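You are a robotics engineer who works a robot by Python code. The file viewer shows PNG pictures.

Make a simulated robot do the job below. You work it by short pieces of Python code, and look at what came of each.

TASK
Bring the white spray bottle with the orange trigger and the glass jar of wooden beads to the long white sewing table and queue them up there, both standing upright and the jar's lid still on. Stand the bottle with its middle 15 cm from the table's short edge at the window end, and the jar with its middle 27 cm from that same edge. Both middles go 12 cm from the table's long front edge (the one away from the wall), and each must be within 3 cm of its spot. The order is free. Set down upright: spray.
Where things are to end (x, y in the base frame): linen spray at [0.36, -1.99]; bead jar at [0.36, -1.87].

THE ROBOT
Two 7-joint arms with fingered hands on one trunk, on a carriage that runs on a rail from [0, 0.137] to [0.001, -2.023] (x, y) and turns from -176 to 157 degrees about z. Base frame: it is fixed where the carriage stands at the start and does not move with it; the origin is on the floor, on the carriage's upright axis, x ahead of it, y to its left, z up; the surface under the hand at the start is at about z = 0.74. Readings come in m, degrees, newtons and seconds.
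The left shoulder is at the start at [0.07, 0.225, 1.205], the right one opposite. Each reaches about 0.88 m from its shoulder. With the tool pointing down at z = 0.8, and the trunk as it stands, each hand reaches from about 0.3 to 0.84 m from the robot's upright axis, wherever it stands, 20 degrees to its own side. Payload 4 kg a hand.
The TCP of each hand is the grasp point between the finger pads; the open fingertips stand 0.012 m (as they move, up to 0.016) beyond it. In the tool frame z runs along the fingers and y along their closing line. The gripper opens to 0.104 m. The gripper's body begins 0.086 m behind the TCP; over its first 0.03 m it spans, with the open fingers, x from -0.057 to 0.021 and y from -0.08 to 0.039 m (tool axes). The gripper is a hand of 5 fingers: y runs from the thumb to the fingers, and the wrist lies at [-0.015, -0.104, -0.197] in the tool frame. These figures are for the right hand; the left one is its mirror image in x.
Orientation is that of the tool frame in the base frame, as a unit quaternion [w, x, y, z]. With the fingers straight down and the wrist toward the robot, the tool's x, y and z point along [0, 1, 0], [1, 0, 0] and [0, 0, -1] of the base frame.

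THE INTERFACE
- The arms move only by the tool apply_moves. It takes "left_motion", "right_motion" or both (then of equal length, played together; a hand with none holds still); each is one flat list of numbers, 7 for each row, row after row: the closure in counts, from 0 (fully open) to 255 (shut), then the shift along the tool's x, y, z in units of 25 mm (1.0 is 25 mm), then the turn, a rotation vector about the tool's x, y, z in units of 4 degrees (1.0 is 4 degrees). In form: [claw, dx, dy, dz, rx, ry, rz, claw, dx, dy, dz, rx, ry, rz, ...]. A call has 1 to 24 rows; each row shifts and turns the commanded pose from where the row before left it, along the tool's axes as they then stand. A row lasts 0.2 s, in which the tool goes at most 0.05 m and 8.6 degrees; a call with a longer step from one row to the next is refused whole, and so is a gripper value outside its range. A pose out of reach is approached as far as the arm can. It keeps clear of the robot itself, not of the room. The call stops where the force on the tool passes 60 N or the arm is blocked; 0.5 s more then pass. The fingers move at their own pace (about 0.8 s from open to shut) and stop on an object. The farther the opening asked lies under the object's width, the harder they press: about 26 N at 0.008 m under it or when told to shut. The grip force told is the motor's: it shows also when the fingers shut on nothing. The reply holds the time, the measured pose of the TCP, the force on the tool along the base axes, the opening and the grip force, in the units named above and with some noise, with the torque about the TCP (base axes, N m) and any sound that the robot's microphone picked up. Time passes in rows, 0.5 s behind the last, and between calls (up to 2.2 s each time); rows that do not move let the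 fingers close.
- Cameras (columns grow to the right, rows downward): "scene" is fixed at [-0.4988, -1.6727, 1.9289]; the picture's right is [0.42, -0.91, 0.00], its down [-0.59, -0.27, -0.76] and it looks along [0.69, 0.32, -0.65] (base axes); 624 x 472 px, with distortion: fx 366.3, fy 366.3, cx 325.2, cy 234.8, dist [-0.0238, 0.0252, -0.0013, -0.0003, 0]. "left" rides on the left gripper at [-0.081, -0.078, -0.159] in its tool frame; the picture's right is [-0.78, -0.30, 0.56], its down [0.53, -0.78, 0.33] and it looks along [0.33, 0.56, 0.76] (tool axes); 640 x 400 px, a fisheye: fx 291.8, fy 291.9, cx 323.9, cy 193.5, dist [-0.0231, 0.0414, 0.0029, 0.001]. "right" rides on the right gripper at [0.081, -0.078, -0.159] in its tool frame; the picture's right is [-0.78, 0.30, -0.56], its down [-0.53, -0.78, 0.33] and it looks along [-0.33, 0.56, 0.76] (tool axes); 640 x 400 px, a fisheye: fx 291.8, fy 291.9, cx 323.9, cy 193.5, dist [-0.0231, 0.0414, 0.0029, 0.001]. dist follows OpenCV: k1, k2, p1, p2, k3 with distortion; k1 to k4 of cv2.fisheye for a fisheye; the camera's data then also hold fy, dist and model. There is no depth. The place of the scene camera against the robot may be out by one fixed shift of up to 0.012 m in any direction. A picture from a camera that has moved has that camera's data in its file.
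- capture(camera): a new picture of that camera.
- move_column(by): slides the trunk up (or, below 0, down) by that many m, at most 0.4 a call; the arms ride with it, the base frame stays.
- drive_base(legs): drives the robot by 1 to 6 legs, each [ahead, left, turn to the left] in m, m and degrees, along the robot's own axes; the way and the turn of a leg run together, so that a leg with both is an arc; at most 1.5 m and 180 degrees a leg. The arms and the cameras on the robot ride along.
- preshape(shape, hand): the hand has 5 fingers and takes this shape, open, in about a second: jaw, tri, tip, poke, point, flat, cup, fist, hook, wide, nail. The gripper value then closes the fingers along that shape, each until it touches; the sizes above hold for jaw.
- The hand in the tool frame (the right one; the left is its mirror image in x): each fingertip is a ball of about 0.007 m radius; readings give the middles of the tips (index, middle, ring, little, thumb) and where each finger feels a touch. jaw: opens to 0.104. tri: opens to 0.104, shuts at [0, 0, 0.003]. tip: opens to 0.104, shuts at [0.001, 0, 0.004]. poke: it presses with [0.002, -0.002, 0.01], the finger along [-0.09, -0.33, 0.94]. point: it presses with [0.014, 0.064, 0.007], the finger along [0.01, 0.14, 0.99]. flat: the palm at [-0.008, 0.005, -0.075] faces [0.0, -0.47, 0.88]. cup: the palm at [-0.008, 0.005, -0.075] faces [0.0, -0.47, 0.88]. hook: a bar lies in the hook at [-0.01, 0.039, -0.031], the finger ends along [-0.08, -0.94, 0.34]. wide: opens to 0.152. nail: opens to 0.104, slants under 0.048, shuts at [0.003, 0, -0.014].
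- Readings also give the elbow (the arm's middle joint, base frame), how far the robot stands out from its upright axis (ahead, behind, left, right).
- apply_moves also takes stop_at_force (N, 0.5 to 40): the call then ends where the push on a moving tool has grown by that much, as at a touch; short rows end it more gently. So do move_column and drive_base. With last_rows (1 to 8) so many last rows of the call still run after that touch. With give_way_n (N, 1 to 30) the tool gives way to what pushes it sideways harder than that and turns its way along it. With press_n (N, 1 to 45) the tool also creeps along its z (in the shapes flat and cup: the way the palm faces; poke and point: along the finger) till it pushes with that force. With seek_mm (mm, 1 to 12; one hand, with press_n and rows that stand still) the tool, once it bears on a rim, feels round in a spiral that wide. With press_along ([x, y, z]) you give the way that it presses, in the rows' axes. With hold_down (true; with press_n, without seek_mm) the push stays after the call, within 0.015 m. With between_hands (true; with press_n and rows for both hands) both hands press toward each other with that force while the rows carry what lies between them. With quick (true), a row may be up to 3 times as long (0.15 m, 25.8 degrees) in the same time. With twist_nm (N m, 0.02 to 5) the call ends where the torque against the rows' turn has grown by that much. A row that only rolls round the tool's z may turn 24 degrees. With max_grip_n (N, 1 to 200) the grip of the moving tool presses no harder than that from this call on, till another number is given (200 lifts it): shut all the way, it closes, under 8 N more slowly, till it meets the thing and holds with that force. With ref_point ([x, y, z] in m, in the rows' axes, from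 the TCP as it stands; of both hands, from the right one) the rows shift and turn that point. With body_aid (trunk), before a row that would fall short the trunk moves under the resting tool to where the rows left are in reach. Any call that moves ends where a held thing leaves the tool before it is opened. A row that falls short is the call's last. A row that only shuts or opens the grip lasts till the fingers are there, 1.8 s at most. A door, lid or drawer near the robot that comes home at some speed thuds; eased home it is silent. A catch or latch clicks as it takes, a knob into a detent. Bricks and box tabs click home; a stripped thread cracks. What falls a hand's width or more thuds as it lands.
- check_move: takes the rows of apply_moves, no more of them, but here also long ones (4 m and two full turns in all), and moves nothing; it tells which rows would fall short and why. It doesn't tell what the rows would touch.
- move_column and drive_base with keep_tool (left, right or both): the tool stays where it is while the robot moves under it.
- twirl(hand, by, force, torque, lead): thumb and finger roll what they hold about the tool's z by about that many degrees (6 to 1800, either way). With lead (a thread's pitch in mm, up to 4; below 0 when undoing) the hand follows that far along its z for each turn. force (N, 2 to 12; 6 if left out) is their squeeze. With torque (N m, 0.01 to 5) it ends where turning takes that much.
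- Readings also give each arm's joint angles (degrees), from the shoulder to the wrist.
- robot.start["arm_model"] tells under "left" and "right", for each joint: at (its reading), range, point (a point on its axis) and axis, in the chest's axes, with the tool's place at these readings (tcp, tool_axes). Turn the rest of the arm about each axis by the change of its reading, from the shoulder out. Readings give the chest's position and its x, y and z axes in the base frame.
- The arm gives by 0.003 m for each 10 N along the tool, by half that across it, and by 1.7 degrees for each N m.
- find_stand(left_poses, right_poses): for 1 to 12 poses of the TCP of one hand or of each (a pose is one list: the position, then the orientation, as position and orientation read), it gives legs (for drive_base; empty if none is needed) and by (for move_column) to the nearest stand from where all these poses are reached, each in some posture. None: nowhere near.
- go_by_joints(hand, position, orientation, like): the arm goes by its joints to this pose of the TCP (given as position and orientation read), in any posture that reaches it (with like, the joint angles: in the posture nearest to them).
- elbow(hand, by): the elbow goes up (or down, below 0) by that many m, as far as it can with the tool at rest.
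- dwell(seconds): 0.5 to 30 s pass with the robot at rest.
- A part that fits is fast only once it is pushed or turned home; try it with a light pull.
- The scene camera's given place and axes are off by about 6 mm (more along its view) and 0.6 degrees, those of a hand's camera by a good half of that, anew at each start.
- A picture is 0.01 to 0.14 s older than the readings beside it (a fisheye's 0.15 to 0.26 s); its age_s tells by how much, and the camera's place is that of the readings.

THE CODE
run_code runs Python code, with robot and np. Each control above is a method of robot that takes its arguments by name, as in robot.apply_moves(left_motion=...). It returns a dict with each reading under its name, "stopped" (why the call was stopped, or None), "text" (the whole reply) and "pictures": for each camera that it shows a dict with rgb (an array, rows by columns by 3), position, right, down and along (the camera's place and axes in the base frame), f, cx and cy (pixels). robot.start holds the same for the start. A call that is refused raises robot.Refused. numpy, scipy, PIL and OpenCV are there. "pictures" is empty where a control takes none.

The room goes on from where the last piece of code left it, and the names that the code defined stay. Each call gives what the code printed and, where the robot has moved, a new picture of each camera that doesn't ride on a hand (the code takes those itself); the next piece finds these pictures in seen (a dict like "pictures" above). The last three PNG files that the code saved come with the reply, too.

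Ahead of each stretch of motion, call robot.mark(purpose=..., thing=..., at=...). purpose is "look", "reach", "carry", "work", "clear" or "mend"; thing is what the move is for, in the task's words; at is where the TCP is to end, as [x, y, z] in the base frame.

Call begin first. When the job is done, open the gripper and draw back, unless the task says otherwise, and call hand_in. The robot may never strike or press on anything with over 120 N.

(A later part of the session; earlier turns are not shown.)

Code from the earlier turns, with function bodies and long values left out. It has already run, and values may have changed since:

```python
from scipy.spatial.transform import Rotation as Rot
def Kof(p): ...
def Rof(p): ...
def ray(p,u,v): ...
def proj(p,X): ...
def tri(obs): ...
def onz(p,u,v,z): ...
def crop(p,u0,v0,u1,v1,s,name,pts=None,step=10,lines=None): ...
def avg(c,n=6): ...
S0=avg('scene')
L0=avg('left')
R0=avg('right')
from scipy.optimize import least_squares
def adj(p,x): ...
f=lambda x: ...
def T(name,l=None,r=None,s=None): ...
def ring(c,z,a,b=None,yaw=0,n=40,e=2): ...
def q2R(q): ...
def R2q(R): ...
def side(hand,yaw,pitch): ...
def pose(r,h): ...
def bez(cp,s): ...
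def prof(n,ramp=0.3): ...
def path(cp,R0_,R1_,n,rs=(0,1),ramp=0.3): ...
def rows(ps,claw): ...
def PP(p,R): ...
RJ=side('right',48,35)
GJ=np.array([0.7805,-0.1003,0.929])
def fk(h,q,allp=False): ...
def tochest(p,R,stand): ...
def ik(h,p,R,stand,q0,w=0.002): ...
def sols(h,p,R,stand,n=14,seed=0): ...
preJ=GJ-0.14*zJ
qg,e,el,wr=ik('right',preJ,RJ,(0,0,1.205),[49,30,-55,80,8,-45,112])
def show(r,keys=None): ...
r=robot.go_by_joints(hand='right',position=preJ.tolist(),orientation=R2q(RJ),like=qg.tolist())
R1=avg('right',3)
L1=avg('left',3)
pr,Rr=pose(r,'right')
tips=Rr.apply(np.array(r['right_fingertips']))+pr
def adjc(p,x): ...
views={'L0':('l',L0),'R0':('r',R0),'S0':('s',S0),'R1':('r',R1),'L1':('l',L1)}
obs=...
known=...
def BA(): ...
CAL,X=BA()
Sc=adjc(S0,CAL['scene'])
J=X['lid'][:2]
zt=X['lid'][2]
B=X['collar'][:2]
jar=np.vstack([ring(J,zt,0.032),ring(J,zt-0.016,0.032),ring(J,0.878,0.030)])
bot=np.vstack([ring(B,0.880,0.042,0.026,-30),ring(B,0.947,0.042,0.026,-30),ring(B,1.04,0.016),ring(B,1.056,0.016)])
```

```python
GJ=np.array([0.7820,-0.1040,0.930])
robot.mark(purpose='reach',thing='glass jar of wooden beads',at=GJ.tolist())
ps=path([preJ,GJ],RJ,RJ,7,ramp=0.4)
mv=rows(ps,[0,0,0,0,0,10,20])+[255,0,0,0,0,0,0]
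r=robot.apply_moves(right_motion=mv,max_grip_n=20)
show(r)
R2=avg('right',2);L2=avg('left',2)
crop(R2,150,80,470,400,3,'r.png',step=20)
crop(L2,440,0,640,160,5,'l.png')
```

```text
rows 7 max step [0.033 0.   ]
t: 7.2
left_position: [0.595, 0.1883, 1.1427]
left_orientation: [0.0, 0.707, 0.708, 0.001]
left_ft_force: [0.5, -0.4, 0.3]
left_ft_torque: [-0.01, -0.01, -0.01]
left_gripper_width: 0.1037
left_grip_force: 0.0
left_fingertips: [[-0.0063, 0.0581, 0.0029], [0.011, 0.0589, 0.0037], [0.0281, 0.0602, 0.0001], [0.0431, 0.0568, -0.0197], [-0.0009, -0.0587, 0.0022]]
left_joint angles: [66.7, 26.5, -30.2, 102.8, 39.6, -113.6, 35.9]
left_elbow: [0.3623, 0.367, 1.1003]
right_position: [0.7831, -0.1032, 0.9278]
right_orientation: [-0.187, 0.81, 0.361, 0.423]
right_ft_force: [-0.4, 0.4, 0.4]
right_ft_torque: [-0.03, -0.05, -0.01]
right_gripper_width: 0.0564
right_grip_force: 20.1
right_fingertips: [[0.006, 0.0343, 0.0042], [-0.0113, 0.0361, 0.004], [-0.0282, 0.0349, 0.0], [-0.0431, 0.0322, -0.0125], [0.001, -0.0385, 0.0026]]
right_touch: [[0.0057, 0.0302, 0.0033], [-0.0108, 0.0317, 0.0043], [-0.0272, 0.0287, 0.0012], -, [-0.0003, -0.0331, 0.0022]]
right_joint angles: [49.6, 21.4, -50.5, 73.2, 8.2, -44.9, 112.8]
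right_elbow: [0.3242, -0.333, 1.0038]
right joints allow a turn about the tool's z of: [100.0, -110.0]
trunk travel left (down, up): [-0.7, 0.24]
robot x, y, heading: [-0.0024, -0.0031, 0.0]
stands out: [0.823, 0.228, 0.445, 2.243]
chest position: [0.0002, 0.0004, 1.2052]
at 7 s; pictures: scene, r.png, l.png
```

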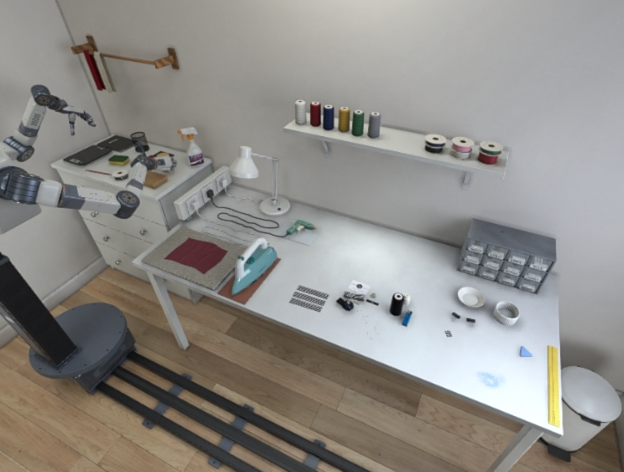

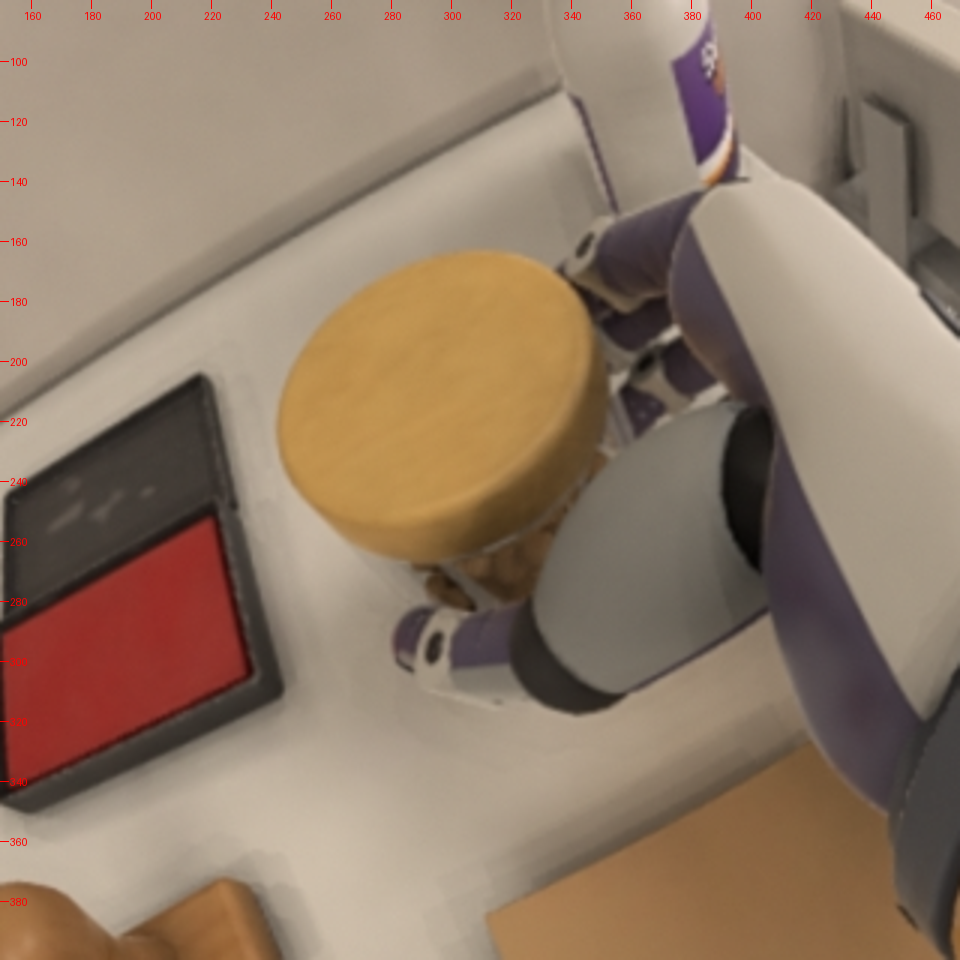

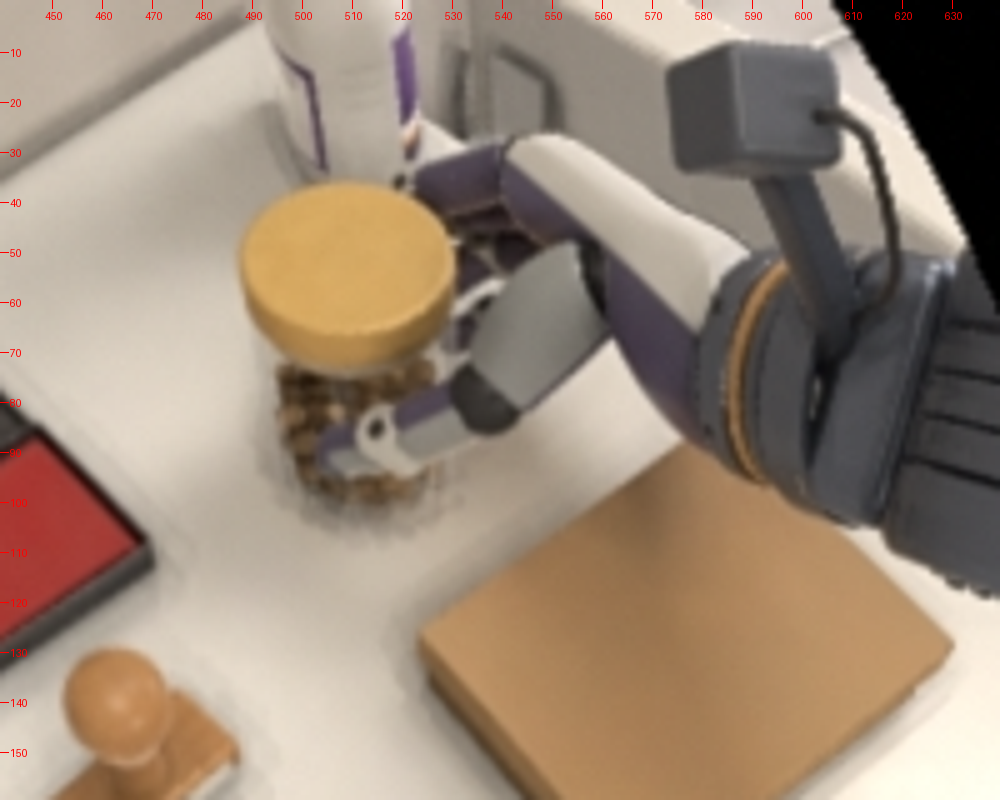

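```python
pJ_grasp,RJ_grasp=pose(r,'right')
CJ=np.array([0.56,-0.28,1.02]);RCJ=side('right',30,35)
ps=path([GJ,GJ+[0,0,0.12],[0.70,-0.17,1.03],CJ],RJ,RCJ,14,rs=(0.15,1))
mv=rows(ps,255)
c=robot.check_move(right_motion=mv)['text'];print(c)
if 'short' not in c:
    robot.mark(purpose='carry',thing='glass jar of wooden beads',at=CJ.tolist())
    r=robot.apply_moves(right_motion=mv);show(r)
    R3=avg('right',2);L3=avg('left',2)
    crop(R3,0,0,640,400,2,'r.png',step=50)
    crop(L3,440,0,640,160,5,'l.png')
```

```text
rows 14 max step [0.035 2.159]
every row is in reach
right fingertips at the last pose, as now bent (base frame): [[0.583, -0.306, 1.023], [0.575, -0.313, 1.009], [0.563, -0.318, 0.997], [0.547, -0.325, 0.993], [0.544, -0.246, 1.02]]
t: 10.4
left_position: [0.5951, 0.1881, 1.1426]
left_orientation: [0.0, 0.707, 0.708, 0.001]
left_ft_force: [0.2, -0.7, 0.1]
left_ft_torque: [-0.01, 0.01, 0.01]
left_gripper_width: 0.1037
left_grip_force: 0.1
left_fingertips: [[-0.0063, 0.0581, 0.0029], [0.011, 0.0589, 0.0037], [0.0281, 0.0602, 0.0001], [0.0431, 0.0568, -0.0197], [-0.0009, -0.0587, 0.0022]]
left_joint angles: [66.8, 26.5, -30.1, 102.7, 39.6, -113.7, 35.9]
left_elbow: [0.3592, 0.3684, 1.0992]
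right_position: [0.559, -0.2796, 1.0201]
right_orientation: [-0.12, 0.857, 0.227, 0.447]
right_ft_force: [-0.1, 0.2, -2.7]
right_ft_torque: [0.03, -0.01, -0.05]
right_gripper_width: 0.0558
right_grip_force: 19.7
right_fingertips: [[0.006, 0.0343, 0.0042], [-0.0113, 0.0361, 0.004], [-0.0265, 0.034, -0.0002], [-0.0416, 0.0307, -0.0125], [0.0003, -0.0377, 0.0026]]
right_touch: [[0.0043, 0.0303, 0.0026], [-0.0108, 0.0313, 0.0032], [-0.0269, 0.0296, 0.0011], -, [-0.0013, -0.033, 0.0017]]
right_joint angles: [26.4, 61.5, -34.9, 132.1, 10.1, -76.4, 134.8]
right_elbow: [0.1641, -0.5177, 1.0558]
right joints allow a turn about the tool's z of: [70.0, -80.0]
trunk travel left (down, up): [-0.7, 0.24]
robot x, y, heading: [-0.0024, -0.0031, 0.0]
stands out: [0.672, 0.228, 0.444, 2.243]
chest position: [0.0003, -0.0008, 1.2047]
at 10 s; pictures: scene, r.png, l.png
```

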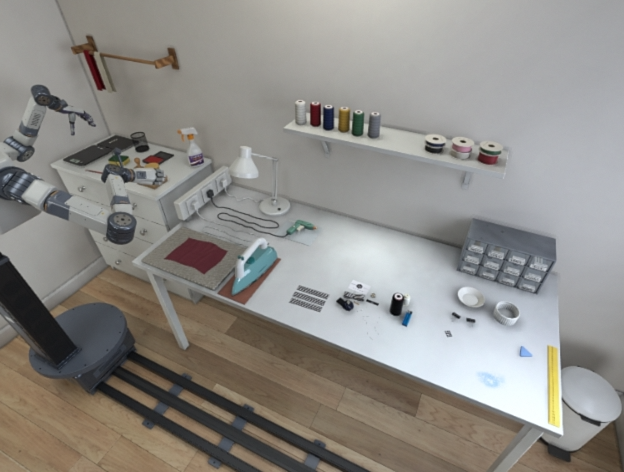

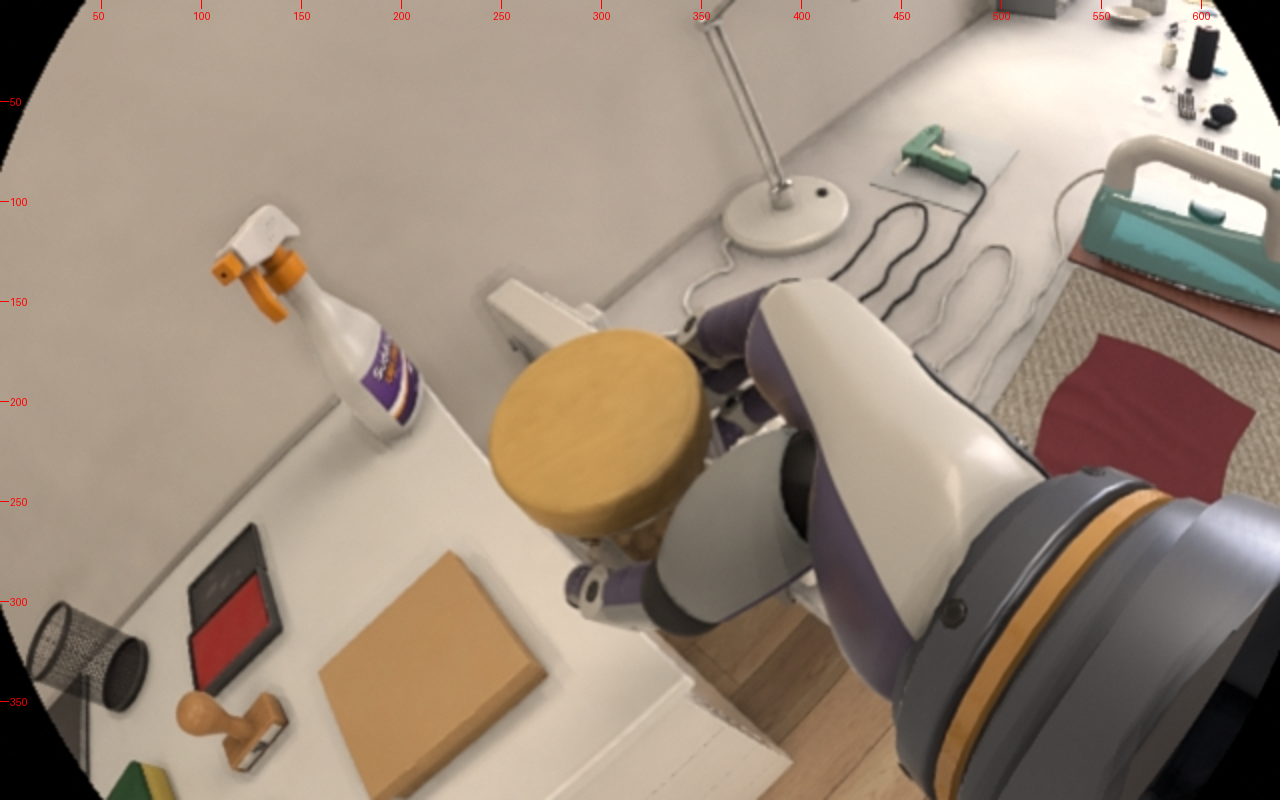

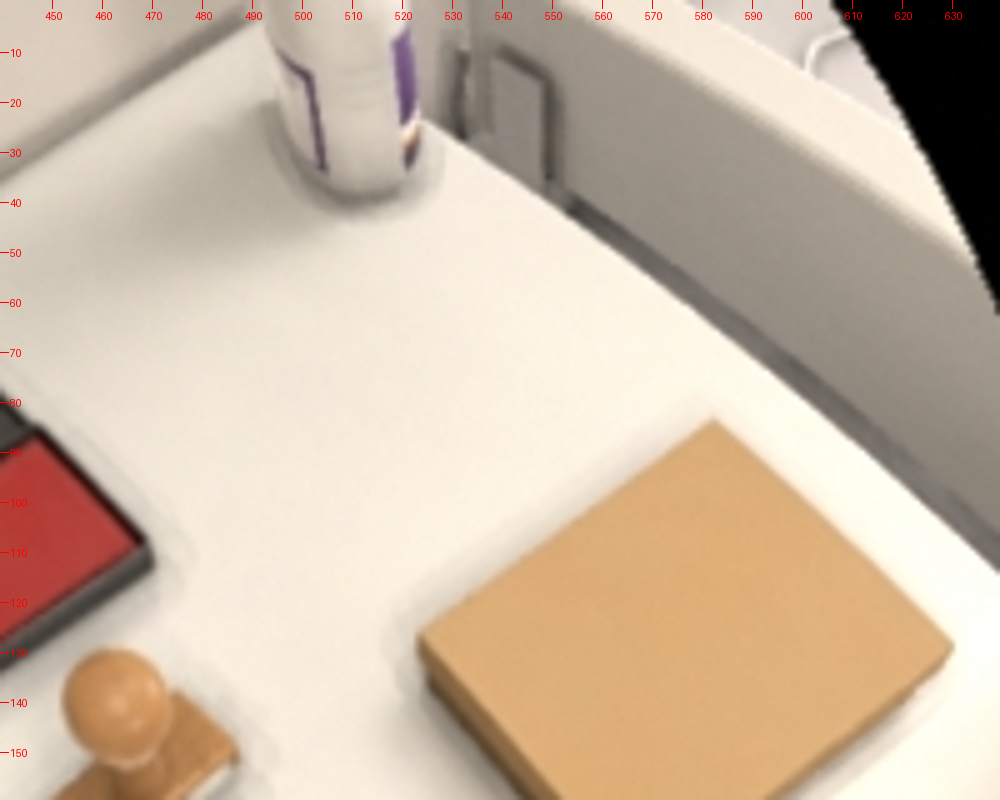

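```python
robot.mark(purpose='reach',thing='white spray bottle with the orange trigger',at=[0.901,-0.212,0.945])
r=robot.drive_base(legs=[[0,-0.21,-25]]);show(r);print(r['chest axes'])
L4=avg('left',3);R4=avg('right',2)
B=(0.901,-0.212)
def botpts(B,yaw,a=0.042,b=0.026): return np.vstack([ring(B,0.881,a-.002,b-.002,yaw),ring(B,0.952,a,b,yaw),ring(X['collar'],1.042,0.016),ring(X['collar'],1.058,0.016)])
crop(adjc(L4,CAL['left']),0,0,640,400,2,'l.png',botpts(B,-33),step=50)
crop(adjc(R3,CAL['right']),90,90,230,230,7,'r.png',botpts(B,-33),step=10)
```

```text
t: 12.2
left_position: [0.62, -0.2812, 1.1427]
left_orientation: [0.0, 0.845, 0.535, -0.001]
left_ft_force: [-0.5, -0.1, 0.0]
left_ft_torque: [-0.02, 0.0, -0.01]
left_gripper_width: 0.1037
left_grip_force: 0.1
left_fingertips: [[-0.0063, 0.0581, 0.0029], [0.011, 0.0589, 0.0037], [0.0281, 0.0602, 0.0001], [0.0431, 0.0568, -0.0197], [-0.0009, -0.0587, 0.0022]]
left_joint angles: [66.8, 26.5, -30.1, 102.7, 39.6, -113.7, 35.9]
left_elbow: [0.4832, -0.024, 1.1002]
right_position: [0.3869, -0.6887, 1.0211]
right_orientation: [-0.019, 0.886, 0.035, 0.461]
right_ft_force: [-0.3, 1.2, -3.0]
right_ft_torque: [-0.01, 0.01, -0.01]
right_gripper_width: 0.0555
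right_grip_force: 20.3
right_fingertips: [[0.006, 0.0343, 0.0042], [-0.0113, 0.0361, 0.004], [-0.0265, 0.034, -0.0002], [-0.0416, 0.0307, -0.0125], [0.0003, -0.0377, 0.0026]]
right_touch: [[0.005, 0.0297, 0.0035], [-0.0106, 0.0312, 0.0054], [-0.0262, 0.0286, 0.0019], -, [-0.0007, -0.033, 0.0018]]
right_joint angles: [26.5, 61.5, -35.0, 132.1, 10.1, -76.4, 134.7]
right_elbow: [-0.0776, -0.7357, 1.0583]
trunk travel left (down, up): [-0.699, 0.241]
robot x, y, heading: [-0.0005, -0.2002, -25.2]
stands out: [0.987, 0.351, 0.557, 1.902]
chest position: [-0.0002, -0.1957, 1.2045]
[[0.9044, -0.4267, 0.0005], [0.4267, 0.9044, -0.0019], [0.0003, 0.0019, 1.0]]
at 12 s; pictures: scene, l.png, r.png
```

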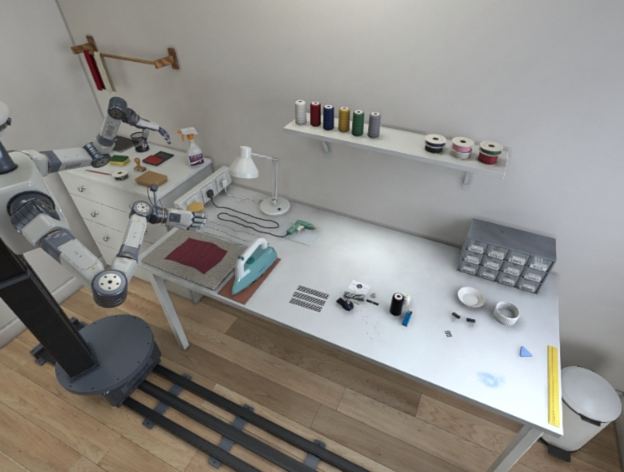

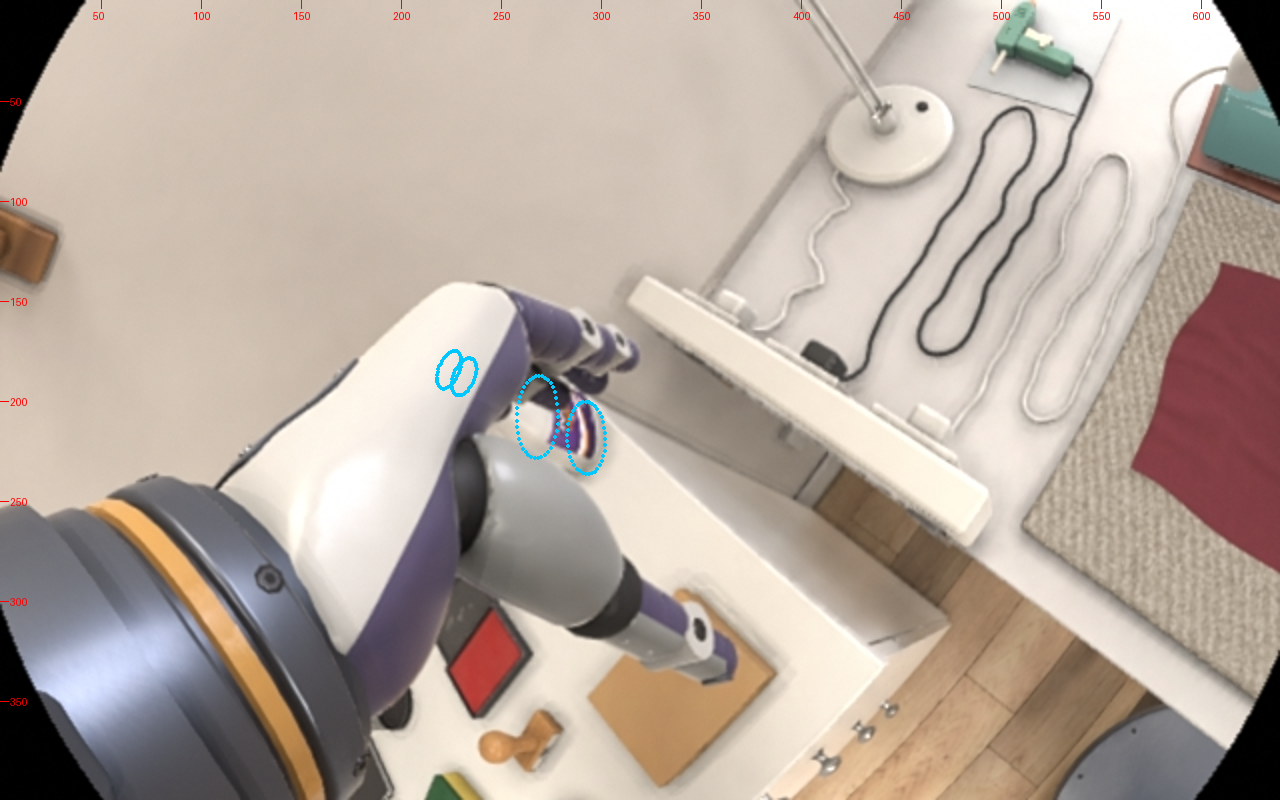

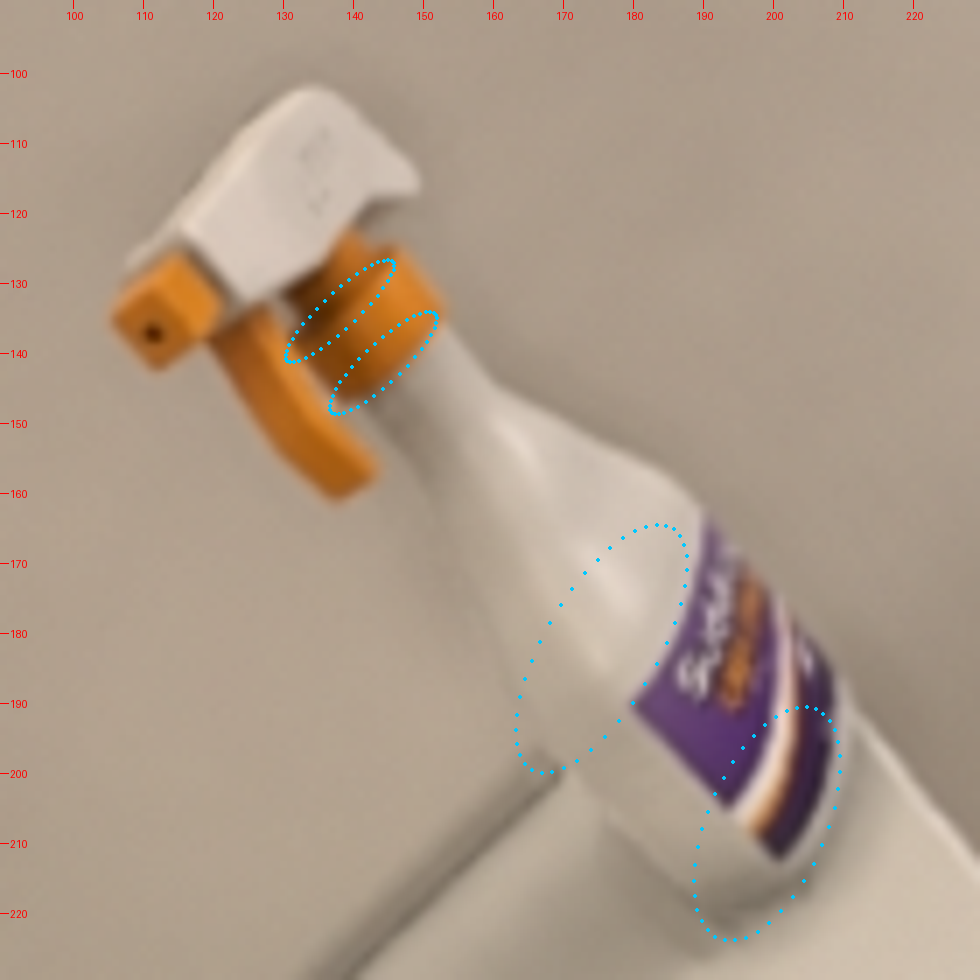

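```python
STB=(-0.196,-25.2,1.2045)
RB=side('left',-33,22);GB=np.array([0.902,-0.214,0.947]);zB=RB.as_matrix()[:,2];preB=GB-0.15*zB
p0,Ra=pose(r,'left')
pb=path([p0,[0.66,-0.15,1.06],preB],Ra,RB,15,rs=(0,1),ramp=0.25)
mv=rows(pb,0)
print(preB,robot.check_move(left_motion=mv+[0,0,0,6,0,0,0])['text'])
q=np.array(r['left_joint angles'])
for p,R in pb+[(GB,RB)]:
    q,e,el,wr=ik('left',p,R,STB,q);print(p.round(2),q.round(),round(e,4),el.round(2),wr.round(2))
sols('left',GB,RB,STB,20)
```

```text
rows 15 max step [0.024 9.119]
[ 0.78535973 -0.13825292  1.00319099] every row is in reach
left fingertips at the last pose, as now bent (base frame): [[0.937, -0.169, 0.952], [0.933, -0.165, 0.936], [0.925, -0.158, 0.922], [0.904, -0.148, 0.915], [0.871, -0.265, 0.947]]
[ 0.62 -0.28  1.14] [  67.   26.  -30.  102.   40. -113.   36.] 0.0 [ 0.48 -0.02  1.1 ] [ 0.53 -0.22  1.34]
[ 0.62 -0.28  1.14] [  66.   27.  -30.  103.   39. -113.   37.] 0.0 [ 0.48 -0.01  1.1 ] [ 0.53 -0.22  1.34]
[ 0.62 -0.27  1.14] [  64.   28.  -28.  106.   38. -112.   39.] 0.0 [ 0.48 -0.    1.09] [ 0.53 -0.21  1.33]
[ 0.63 -0.26  1.13] [  59.   30.  -25.  109.   36. -109.   43.] 0.0 [0.47 0.01 1.07] [ 0.52 -0.19  1.31]
[ 0.64 -0.24  1.12] [  53.   33.  -21.  113.   33. -106.   48.] 0.0 [0.45 0.03 1.05] [ 0.52 -0.16  1.29]
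[ 0.65 -0.22  1.1 ] [  46.   34.  -17.  117.   30. -101.   53.] 0.0 [0.44 0.05 1.02] [ 0.52 -0.14  1.26]
[ 0.66 -0.21  1.09] [ 39.  35. -13. 119.  25. -96.  58.] 0.0 [0.42 0.07 1.  ] [ 0.51 -0.12  1.24]
[ 0.67 -0.19  1.08] [ 33.  35.  -9. 120.  20. -90.  64.] 0.0 [0.39 0.08 0.98] [ 0.51 -0.11  1.21]
[ 0.69 -0.18  1.06] [ 27.  33.  -5. 120.  15. -85.  69.] 0.0 [0.37 0.08 0.96] [ 0.51 -0.1   1.18]
[ 0.7  -0.16  1.05] [ 23.  30.  -3. 119.   8. -79.  75.] 0.0 [0.35 0.07 0.94] [ 0.52 -0.09  1.16]
[ 0.72 -0.15  1.04] [ 20.  26.  -1. 117.   2. -74.  81.] 0.0 [0.34 0.06 0.93] [ 0.53 -0.09  1.13]
[ 0.74 -0.15  1.03] [ 19.  22.   1. 113.  -5. -68.  88.] 0.0 [0.32 0.04 0.91] [ 0.54 -0.1   1.11]
[ 0.76 -0.14  1.02] [ 19.  17.   2. 109. -12. -64.  95.] 0.0 [0.32 0.02 0.91] [ 0.55 -0.11  1.09]
[ 0.77 -0.14  1.01] [ 20.  14.   3. 105. -18. -61. 100.] 0.0 [ 0.31 -0.    0.9 ] [ 0.56 -0.12  1.07]
[ 0.78 -0.14  1.  ] [ 21.  12.   4. 103. -21. -59. 104.] 0.0 [ 0.31 -0.01  0.9 ] [ 0.57 -0.12  1.07]
[ 0.79 -0.14  1.  ] [ 21.  12.   4. 102. -22. -58. 105.] 0.0 [ 0.31 -0.02  0.9 ] [ 0.57 -0.12  1.06]
[ 0.9  -0.21  0.95] [ 41.   7.   0.  60. -38. -40. 121.] 0.0 [ 0.39 -0.08  0.96] [ 0.69 -0.2   1.01]
   34 [ 41.  11.  -6.  60. -36. -42. 126.] [ 0.4  -0.07  0.97] [ 0.69 -0.2   1.01]
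   32 [ 44.  21. -26.  60. -27. -48. 140.] [ 0.42 -0.02  0.99] [ 0.69 -0.2   1.01]
   22 [ 42.  -1.  14.  60. -44. -34. 111.] [ 0.38 -0.12  0.96] [ 0.69 -0.2   1.01]
   22 [ 42.  -1.  15.  60. -44. -34. 111.] [ 0.38 -0.13  0.96] [ 0.69 -0.2   1.01]
   19 [ 41.  11.  -8.  60. 145.  42. -53.] [ 0.4  -0.06  0.97] [ 0.69 -0.2   1.01]
   15 [ 45.  -8.  29.  60. -48. -28.  99.] [ 0.37 -0.16  0.98] [ 0.69 -0.2   1.01]
   13 [ 43.  18. -20.  60. 151.  46. -44.] [ 0.41 -0.03  0.98] [ 0.69 -0.2   1.01]
at 12 s; pictures: scene
```

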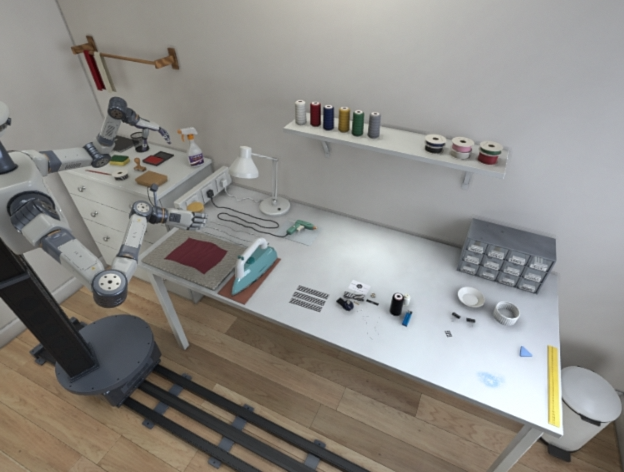

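```python
pb=path([p0,[0.66,-0.15,1.06],preB],Ra,RB,17,rs=(0,1),ramp=0.25)
mv=rows(pb,0)
robot.mark(purpose='reach',thing='white spray bottle with the orange trigger',at=GB.tolist())
r=robot.apply_moves(left_motion=mv);show(r)
L5=avg('left',3);R5=avg('right',2)
pl,Rl=pose(r,'left'); tipsL=Rl.apply(np.array(r['left_fingertips']))+pl
crop(adjc(L5,CAL['left']),0,0,640,400,2,'l.png',np.vstack([botpts((0.902,-0.214),-33),tipsL]),step=50)
crop(adjc(L5,CAL['left']),280,100,520,360,4,'l2.png',np.vstack([botpts((0.902,-0.214),-33),tipsL]),step=10)
```

```text
rows 17 max step [0.021 8.048]
t: 15.9
left_position: [0.7858, -0.1402, 1.0046]
left_orientation: [0.537, 0.236, 0.794, -0.157]
left_ft_force: [0.2, -1.4, -0.9]
left_ft_torque: [-0.03, 0.0, -0.03]
left_gripper_width: 0.1037
left_grip_force: 0.1
left_fingertips: [[-0.0063, 0.0581, 0.0029], [0.011, 0.0589, 0.0037], [0.0281, 0.0602, 0.0001], [0.0431, 0.0568, -0.0197], [-0.0009, -0.0587, 0.0022]]
left_joint angles: [21.0, 20.1, -2.7, 102.3, -20.3, -61.6, 114.2]
left_elbow: [0.3269, 0.0234, 0.9121]
right_position: [0.387, -0.6904, 1.0198]
right_orientation: [-0.02, 0.886, 0.034, 0.462]
right_ft_force: [0.2, -0.2, -2.9]
right_ft_torque: [-0.01, -0.01, -0.01]
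right_gripper_width: 0.0554
right_grip_force: 19.9
right_fingertips: [[0.0055, 0.0336, 0.0033], [-0.0113, 0.0361, 0.004], [-0.0265, 0.034, -0.0002], [-0.0416, 0.0307, -0.0125], [0.0003, -0.0377, 0.0026]]
right_touch: [[0.0052, 0.0302, 0.0032], [-0.0109, 0.0311, 0.0049], [-0.0265, 0.028, 0.0005], -, [0.0002, -0.0337, 0.0027]]
right_joint angles: [26.6, 61.4, -35.0, 132.1, 10.1, -76.5, 134.7]
right_elbow: [-0.0776, -0.7357, 1.0583]
left joints allow a turn about the tool's z of: [330.0, -210.0]
trunk travel left (down, up): [-0.699, 0.241]
robot x, y, heading: [-0.0005, -0.2002, -25.2]
stands out: [0.987, 0.351, 0.557, 1.902]
chest position: [-0.0007, -0.198, 1.2035]
at 16 s; pictures: scene, l.png, l2.png
```

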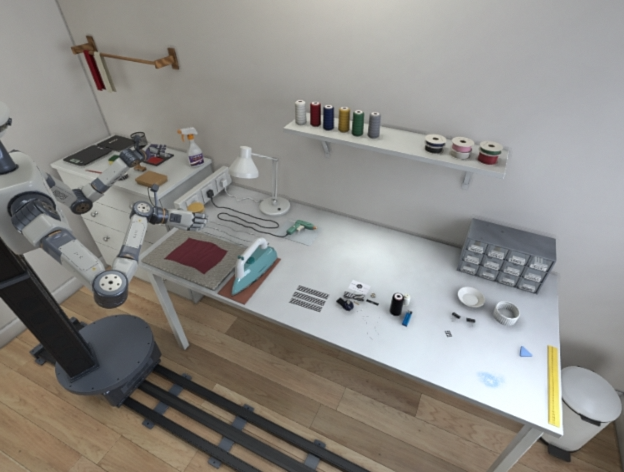

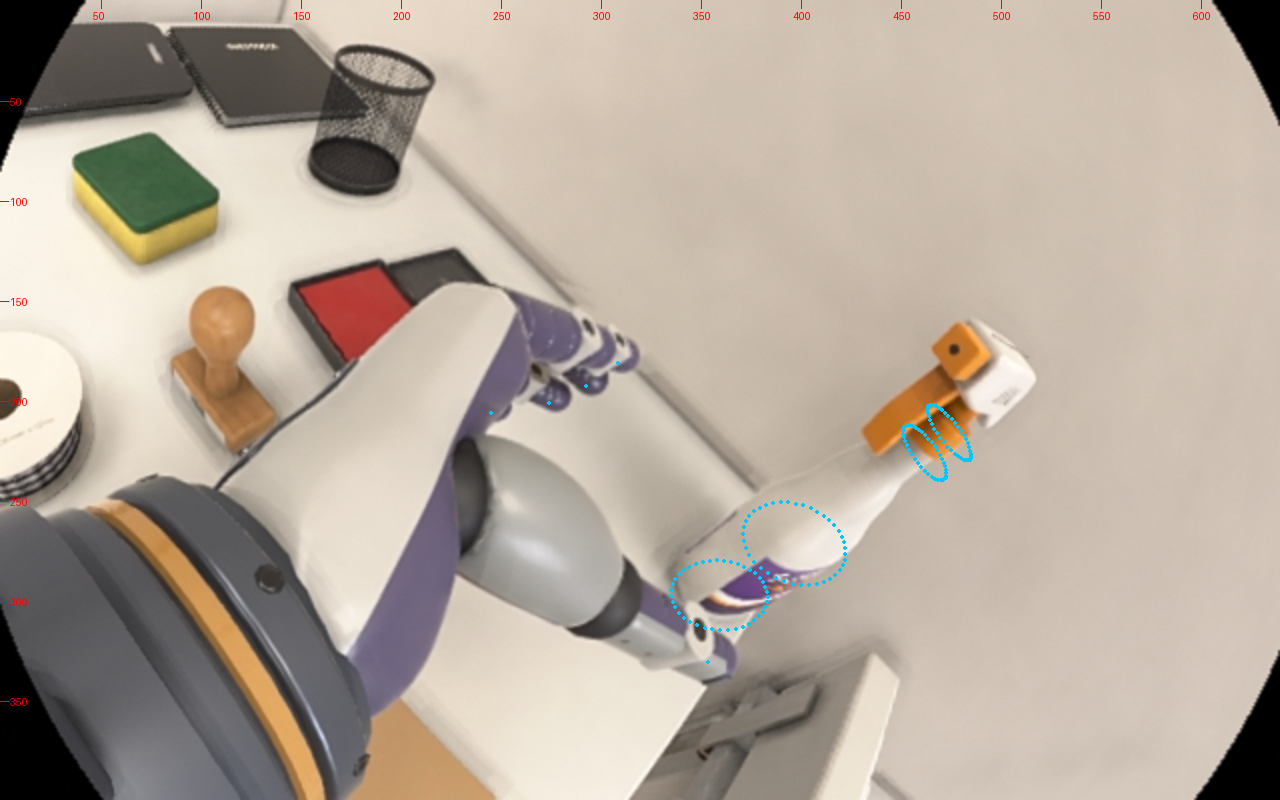

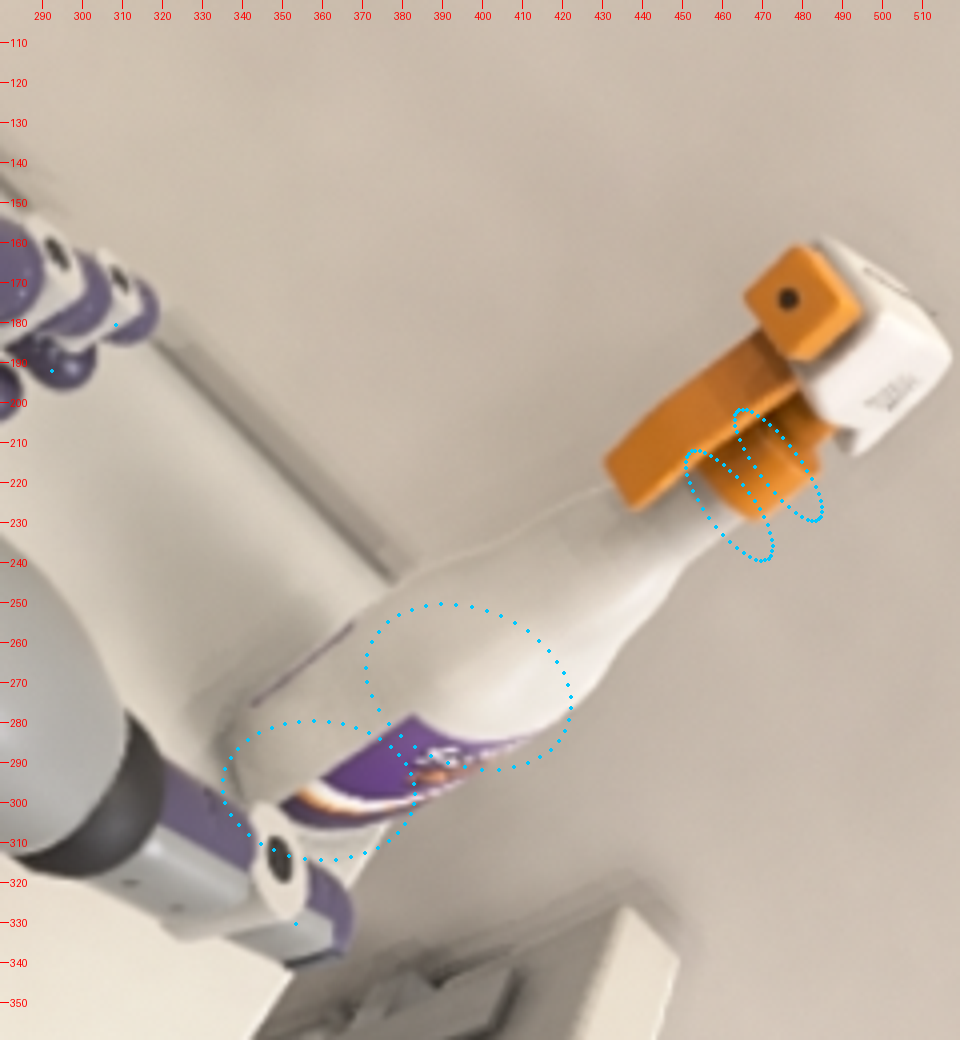

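```python
views['L5']=('l',L5);views['R3']=('r',R3);views['L4']=('l',L4)
obs['nozzle'].update(L5=(476.5,174.2),R3=(111.3,137))
obs['trig'].update(L5=(434,221),R3=(140.5,159))
obs['label_tl'].update(L5=(382.3,278),R3=(179.5,190))
obs['label_bl'].update(R3=(200.5,212.3))
obs['knob'].update(L5=(110.5,158.5),R3=(98.5,355.5),L4=(247.5,373))
obs['collar'].update(R3=(142,135.5))
obs['c1'].update(R3=(225,275.5))
obs['c2'].update(R3=(159.5,336),L4=(293.5,348))
obs['c4'].update(R3=(272,336.5),L4=(386,335.5))
obs['lampbtn'].update(R3=(410.5,95.7),L4=(460.5,53))
obs['mat'].update(L4=(511,262))
obs['back_tl']=dict(L5=(367.5,254.5),L0=(501.3,14))
obs['back_bl']=dict(L5=(342,275.5),L0=(504.3,33.5))
known+= [('L5',tipsL[0],(311,177.5),2),('L5',tipsL[1],(295,189),2),('L5',tipsL[4],(356.5,328),2.5)]
CAL,X=BA()
V={k:adjc(p,CAL[{'l':'left','r':'right','s':'scene'}[t]]) for k,(t,p) in views.items()}
# silhouette points of the straight body part
sil={'L5':[(360,259.5),(350,268.5),(371,250.5),(400,292.5),(410,286.3),(392,297.5)],'R3':[(193.5,166.5),(202.5,176.5),(207.5,183.5),(172,203),(180,210.5)],'R1':[(311.5,133),(318,147),(273,167),(283,185)],'R0':[(272.5,63),(262,77),(233,62),(229,71)],'L0':[(522,8),(523.5,22),(494,12),(496,20)]}
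def sres(x):
    cx,cy,yaw,a,b=x;E=ring((cx,cy),0,a,b,yaw,n=180)[:,:2];res=[]
    for v,l in sil.items():
        for u in l:
            o,d=ray(V[v],*u);n=np.array([-d[1],d[0]]);n/=np.linalg.norm(n)
            s=(E-o[:2])@n;res.append(min(abs(s.max()),abs(s.min()))*1 if False else (s.max() if abs(s.max())<abs(s.min()) else s.min()))
    return np.r_[np.array(res)/0.001,(yaw+33)/5,(a-0.042)/0.004]
s=least_squares(sres,[0.902,-0.21,-33,0.042,0.026],x_scale=[.001,.001,1,.001,.001]);print(s.x,s.fun.round(1))
d=X['nozzle']-X['collar'];print('yaw by nozzle',np.degrees(np.arctan2(-d[1],-d[0])))
d=X['back_tl']-X['label_tl'];print('yaw by labels',np.degrees(np.arctan2(d[1],d[0]))-90,(X['back_tl']+X['label_tl'])/2)
crop(V['L5'],280,100,520,360,4,'l2.png',np.vstack([botpts(s.x[:2],*s.x[2:]),tipsL]),step=10)
```

```text
rms 0.9906272468271755
[[ 0.0025  0.0058 -0.0027 -0.0015  0.0026 -0.004 ]
 [-0.0023  0.0013  0.0033  0.0039  0.0036 -0.0084]
 [ 0.0073 -0.0005  0.0004 -0.0002 -0.0027 -0.0013]]
lid [ 0.7781 -0.1028  0.9729]
c1 [ 0.6977 -0.187   0.9107]
c2 [ 0.6985 -0.0568  0.911 ]
c3 [ 0.5991 -0.0575  0.9098]
c4 [ 0.5973 -0.187   0.9056]
knob [0.7194 0.038  0.9423]
padfar [ 0.9293 -0.0165  0.8883]
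red [ 0.7909 -0.0127  0.8953]
red2 [ 0.8532 -0.0134  0.8971]
spool [0.6137 0.0683 0.9107]
label_bl [ 0.8606 -0.2048  0.8951]
label_tl [ 0.864  -0.2051  0.9537]
nozzle [ 0.856  -0.1838  1.0944]
collar [ 0.8985 -0.2158  1.0539]
trig [ 0.8696 -0.1923  1.0357]
mat [ 0.5312 -0.3889  0.7495]
lampbtn [ 0.8669 -0.774   0.7575]
back_tl [ 0.8772 -0.177   0.9515]
back_bl [ 0.8791 -0.1779  0.9014]
[ 9.02172508e-01 -2.12956344e-01 -3.58196923e+01  4.42567112e-02
  2.68752541e-02] [-1.6 -0.7 -1.6 -2.1 -2.  -2.   2.4  3.3  1.9  1.4  1.9 -0.4 -0.2 -1.1
 -2.5 -0.9 -2.7  0.7  1.8  1.4  1.7  0.5  1.4 -0.6  0.6]
yaw by nozzle -37.01366581776829
yaw by labels -25.14164442325449 [ 0.87061671 -0.1910628   0.952647  ]
at 16 s; pictures: l2.png
```

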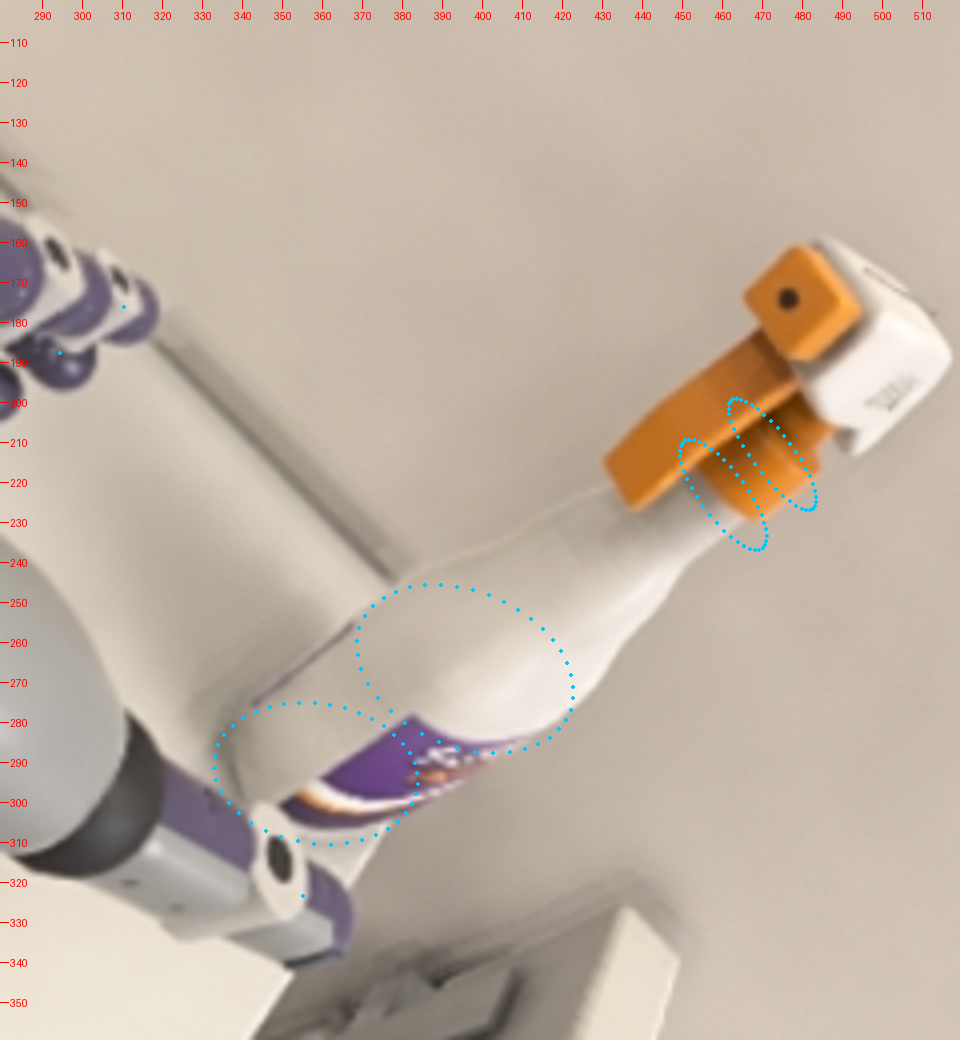

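```python
GB=np.array([0.903,-0.2115,0.946])
robot.mark(purpose='reach',thing='white spray bottle with the orange trigger',at=GB.tolist())
pl,Rl=pose(r,'left')
ps=path([pl,GB],Rl,RB,8,ramp=0.4)
mv=rows(ps,[0,0,0,0,0,10,25,40])+[255,0,0,0,0,0,0]
r=robot.apply_moves(left_motion=mv,max_grip_n=25)
show(r)
L6=avg('left',2);R6=avg('right',2)
crop(L6,0,0,640,400,2,'l.png',step=50)
crop(R6,0,0,640,400,2,'r.png',step=50)
crop(avg('scene',3),120,105,220,195,9,'s.png')
```

```text
rows 8 max step [0.031 0.053]
t: 20.0
left_position: [0.9012, -0.2093, 0.9453]
left_orientation: [0.535, 0.235, 0.796, -0.158]
left_ft_force: [0.9, -0.8, 0.5]
left_ft_torque: [-0.01, 0.03, -0.01]
left_gripper_width: 0.0476
left_grip_force: 19.7
left_fingertips: [[-0.0062, 0.0276, 0.0035], [0.0108, 0.0305, 0.0031], [0.0267, 0.0302, -0.0007], [0.0431, 0.0226, -0.0125], [0.0001, -0.0351, 0.0026]]
left_touch: [[-0.0058, 0.0219, 0.0044], -, -, -, [-0.0001, -0.0275, 0.0037]]
left_joint angles: [40.5, 12.2, -7.4, 61.3, -33.7, -42.6, 126.3]
left_elbow: [0.3952, -0.061, 0.9663]
right_position: [0.3871, -0.6902, 1.0199]
right_orientation: [-0.02, 0.886, 0.036, 0.461]
right_ft_force: [-0.2, 0.2, -2.3]
right_ft_torque: [0.01, -0.01, -0.01]
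right_gripper_width: 0.0554
right_grip_force: 19.8
right_fingertips: [[0.0063, 0.0335, 0.0048], [-0.0113, 0.0361, 0.004], [-0.0265, 0.034, -0.0002], [-0.0416, 0.0307, -0.0125], [0.0003, -0.0377, 0.0026]]
right_touch: [[0.0048, 0.0304, 0.003], [-0.0099, 0.032, 0.0052], [-0.0256, 0.0292, 0.0015], -, [-0.0017, -0.033, 0.002]]
right_joint angles: [26.5, 61.5, -35.0, 132.1, 10.0, -76.4, 134.7]
right_elbow: [-0.0776, -0.7357, 1.0583]
left joints allow a turn about the tool's z of: [60.0, -130.0]
trunk travel left (down, up): [-0.699, 0.241]
robot x, y, heading: [-0.0005, -0.2002, -25.2]
stands out: [0.987, 0.351, 0.557, 1.902]
chest position: [-0.0006, -0.1977, 1.2038]
at 20 s; pictures: scene, l.png, r.png, s.png
```

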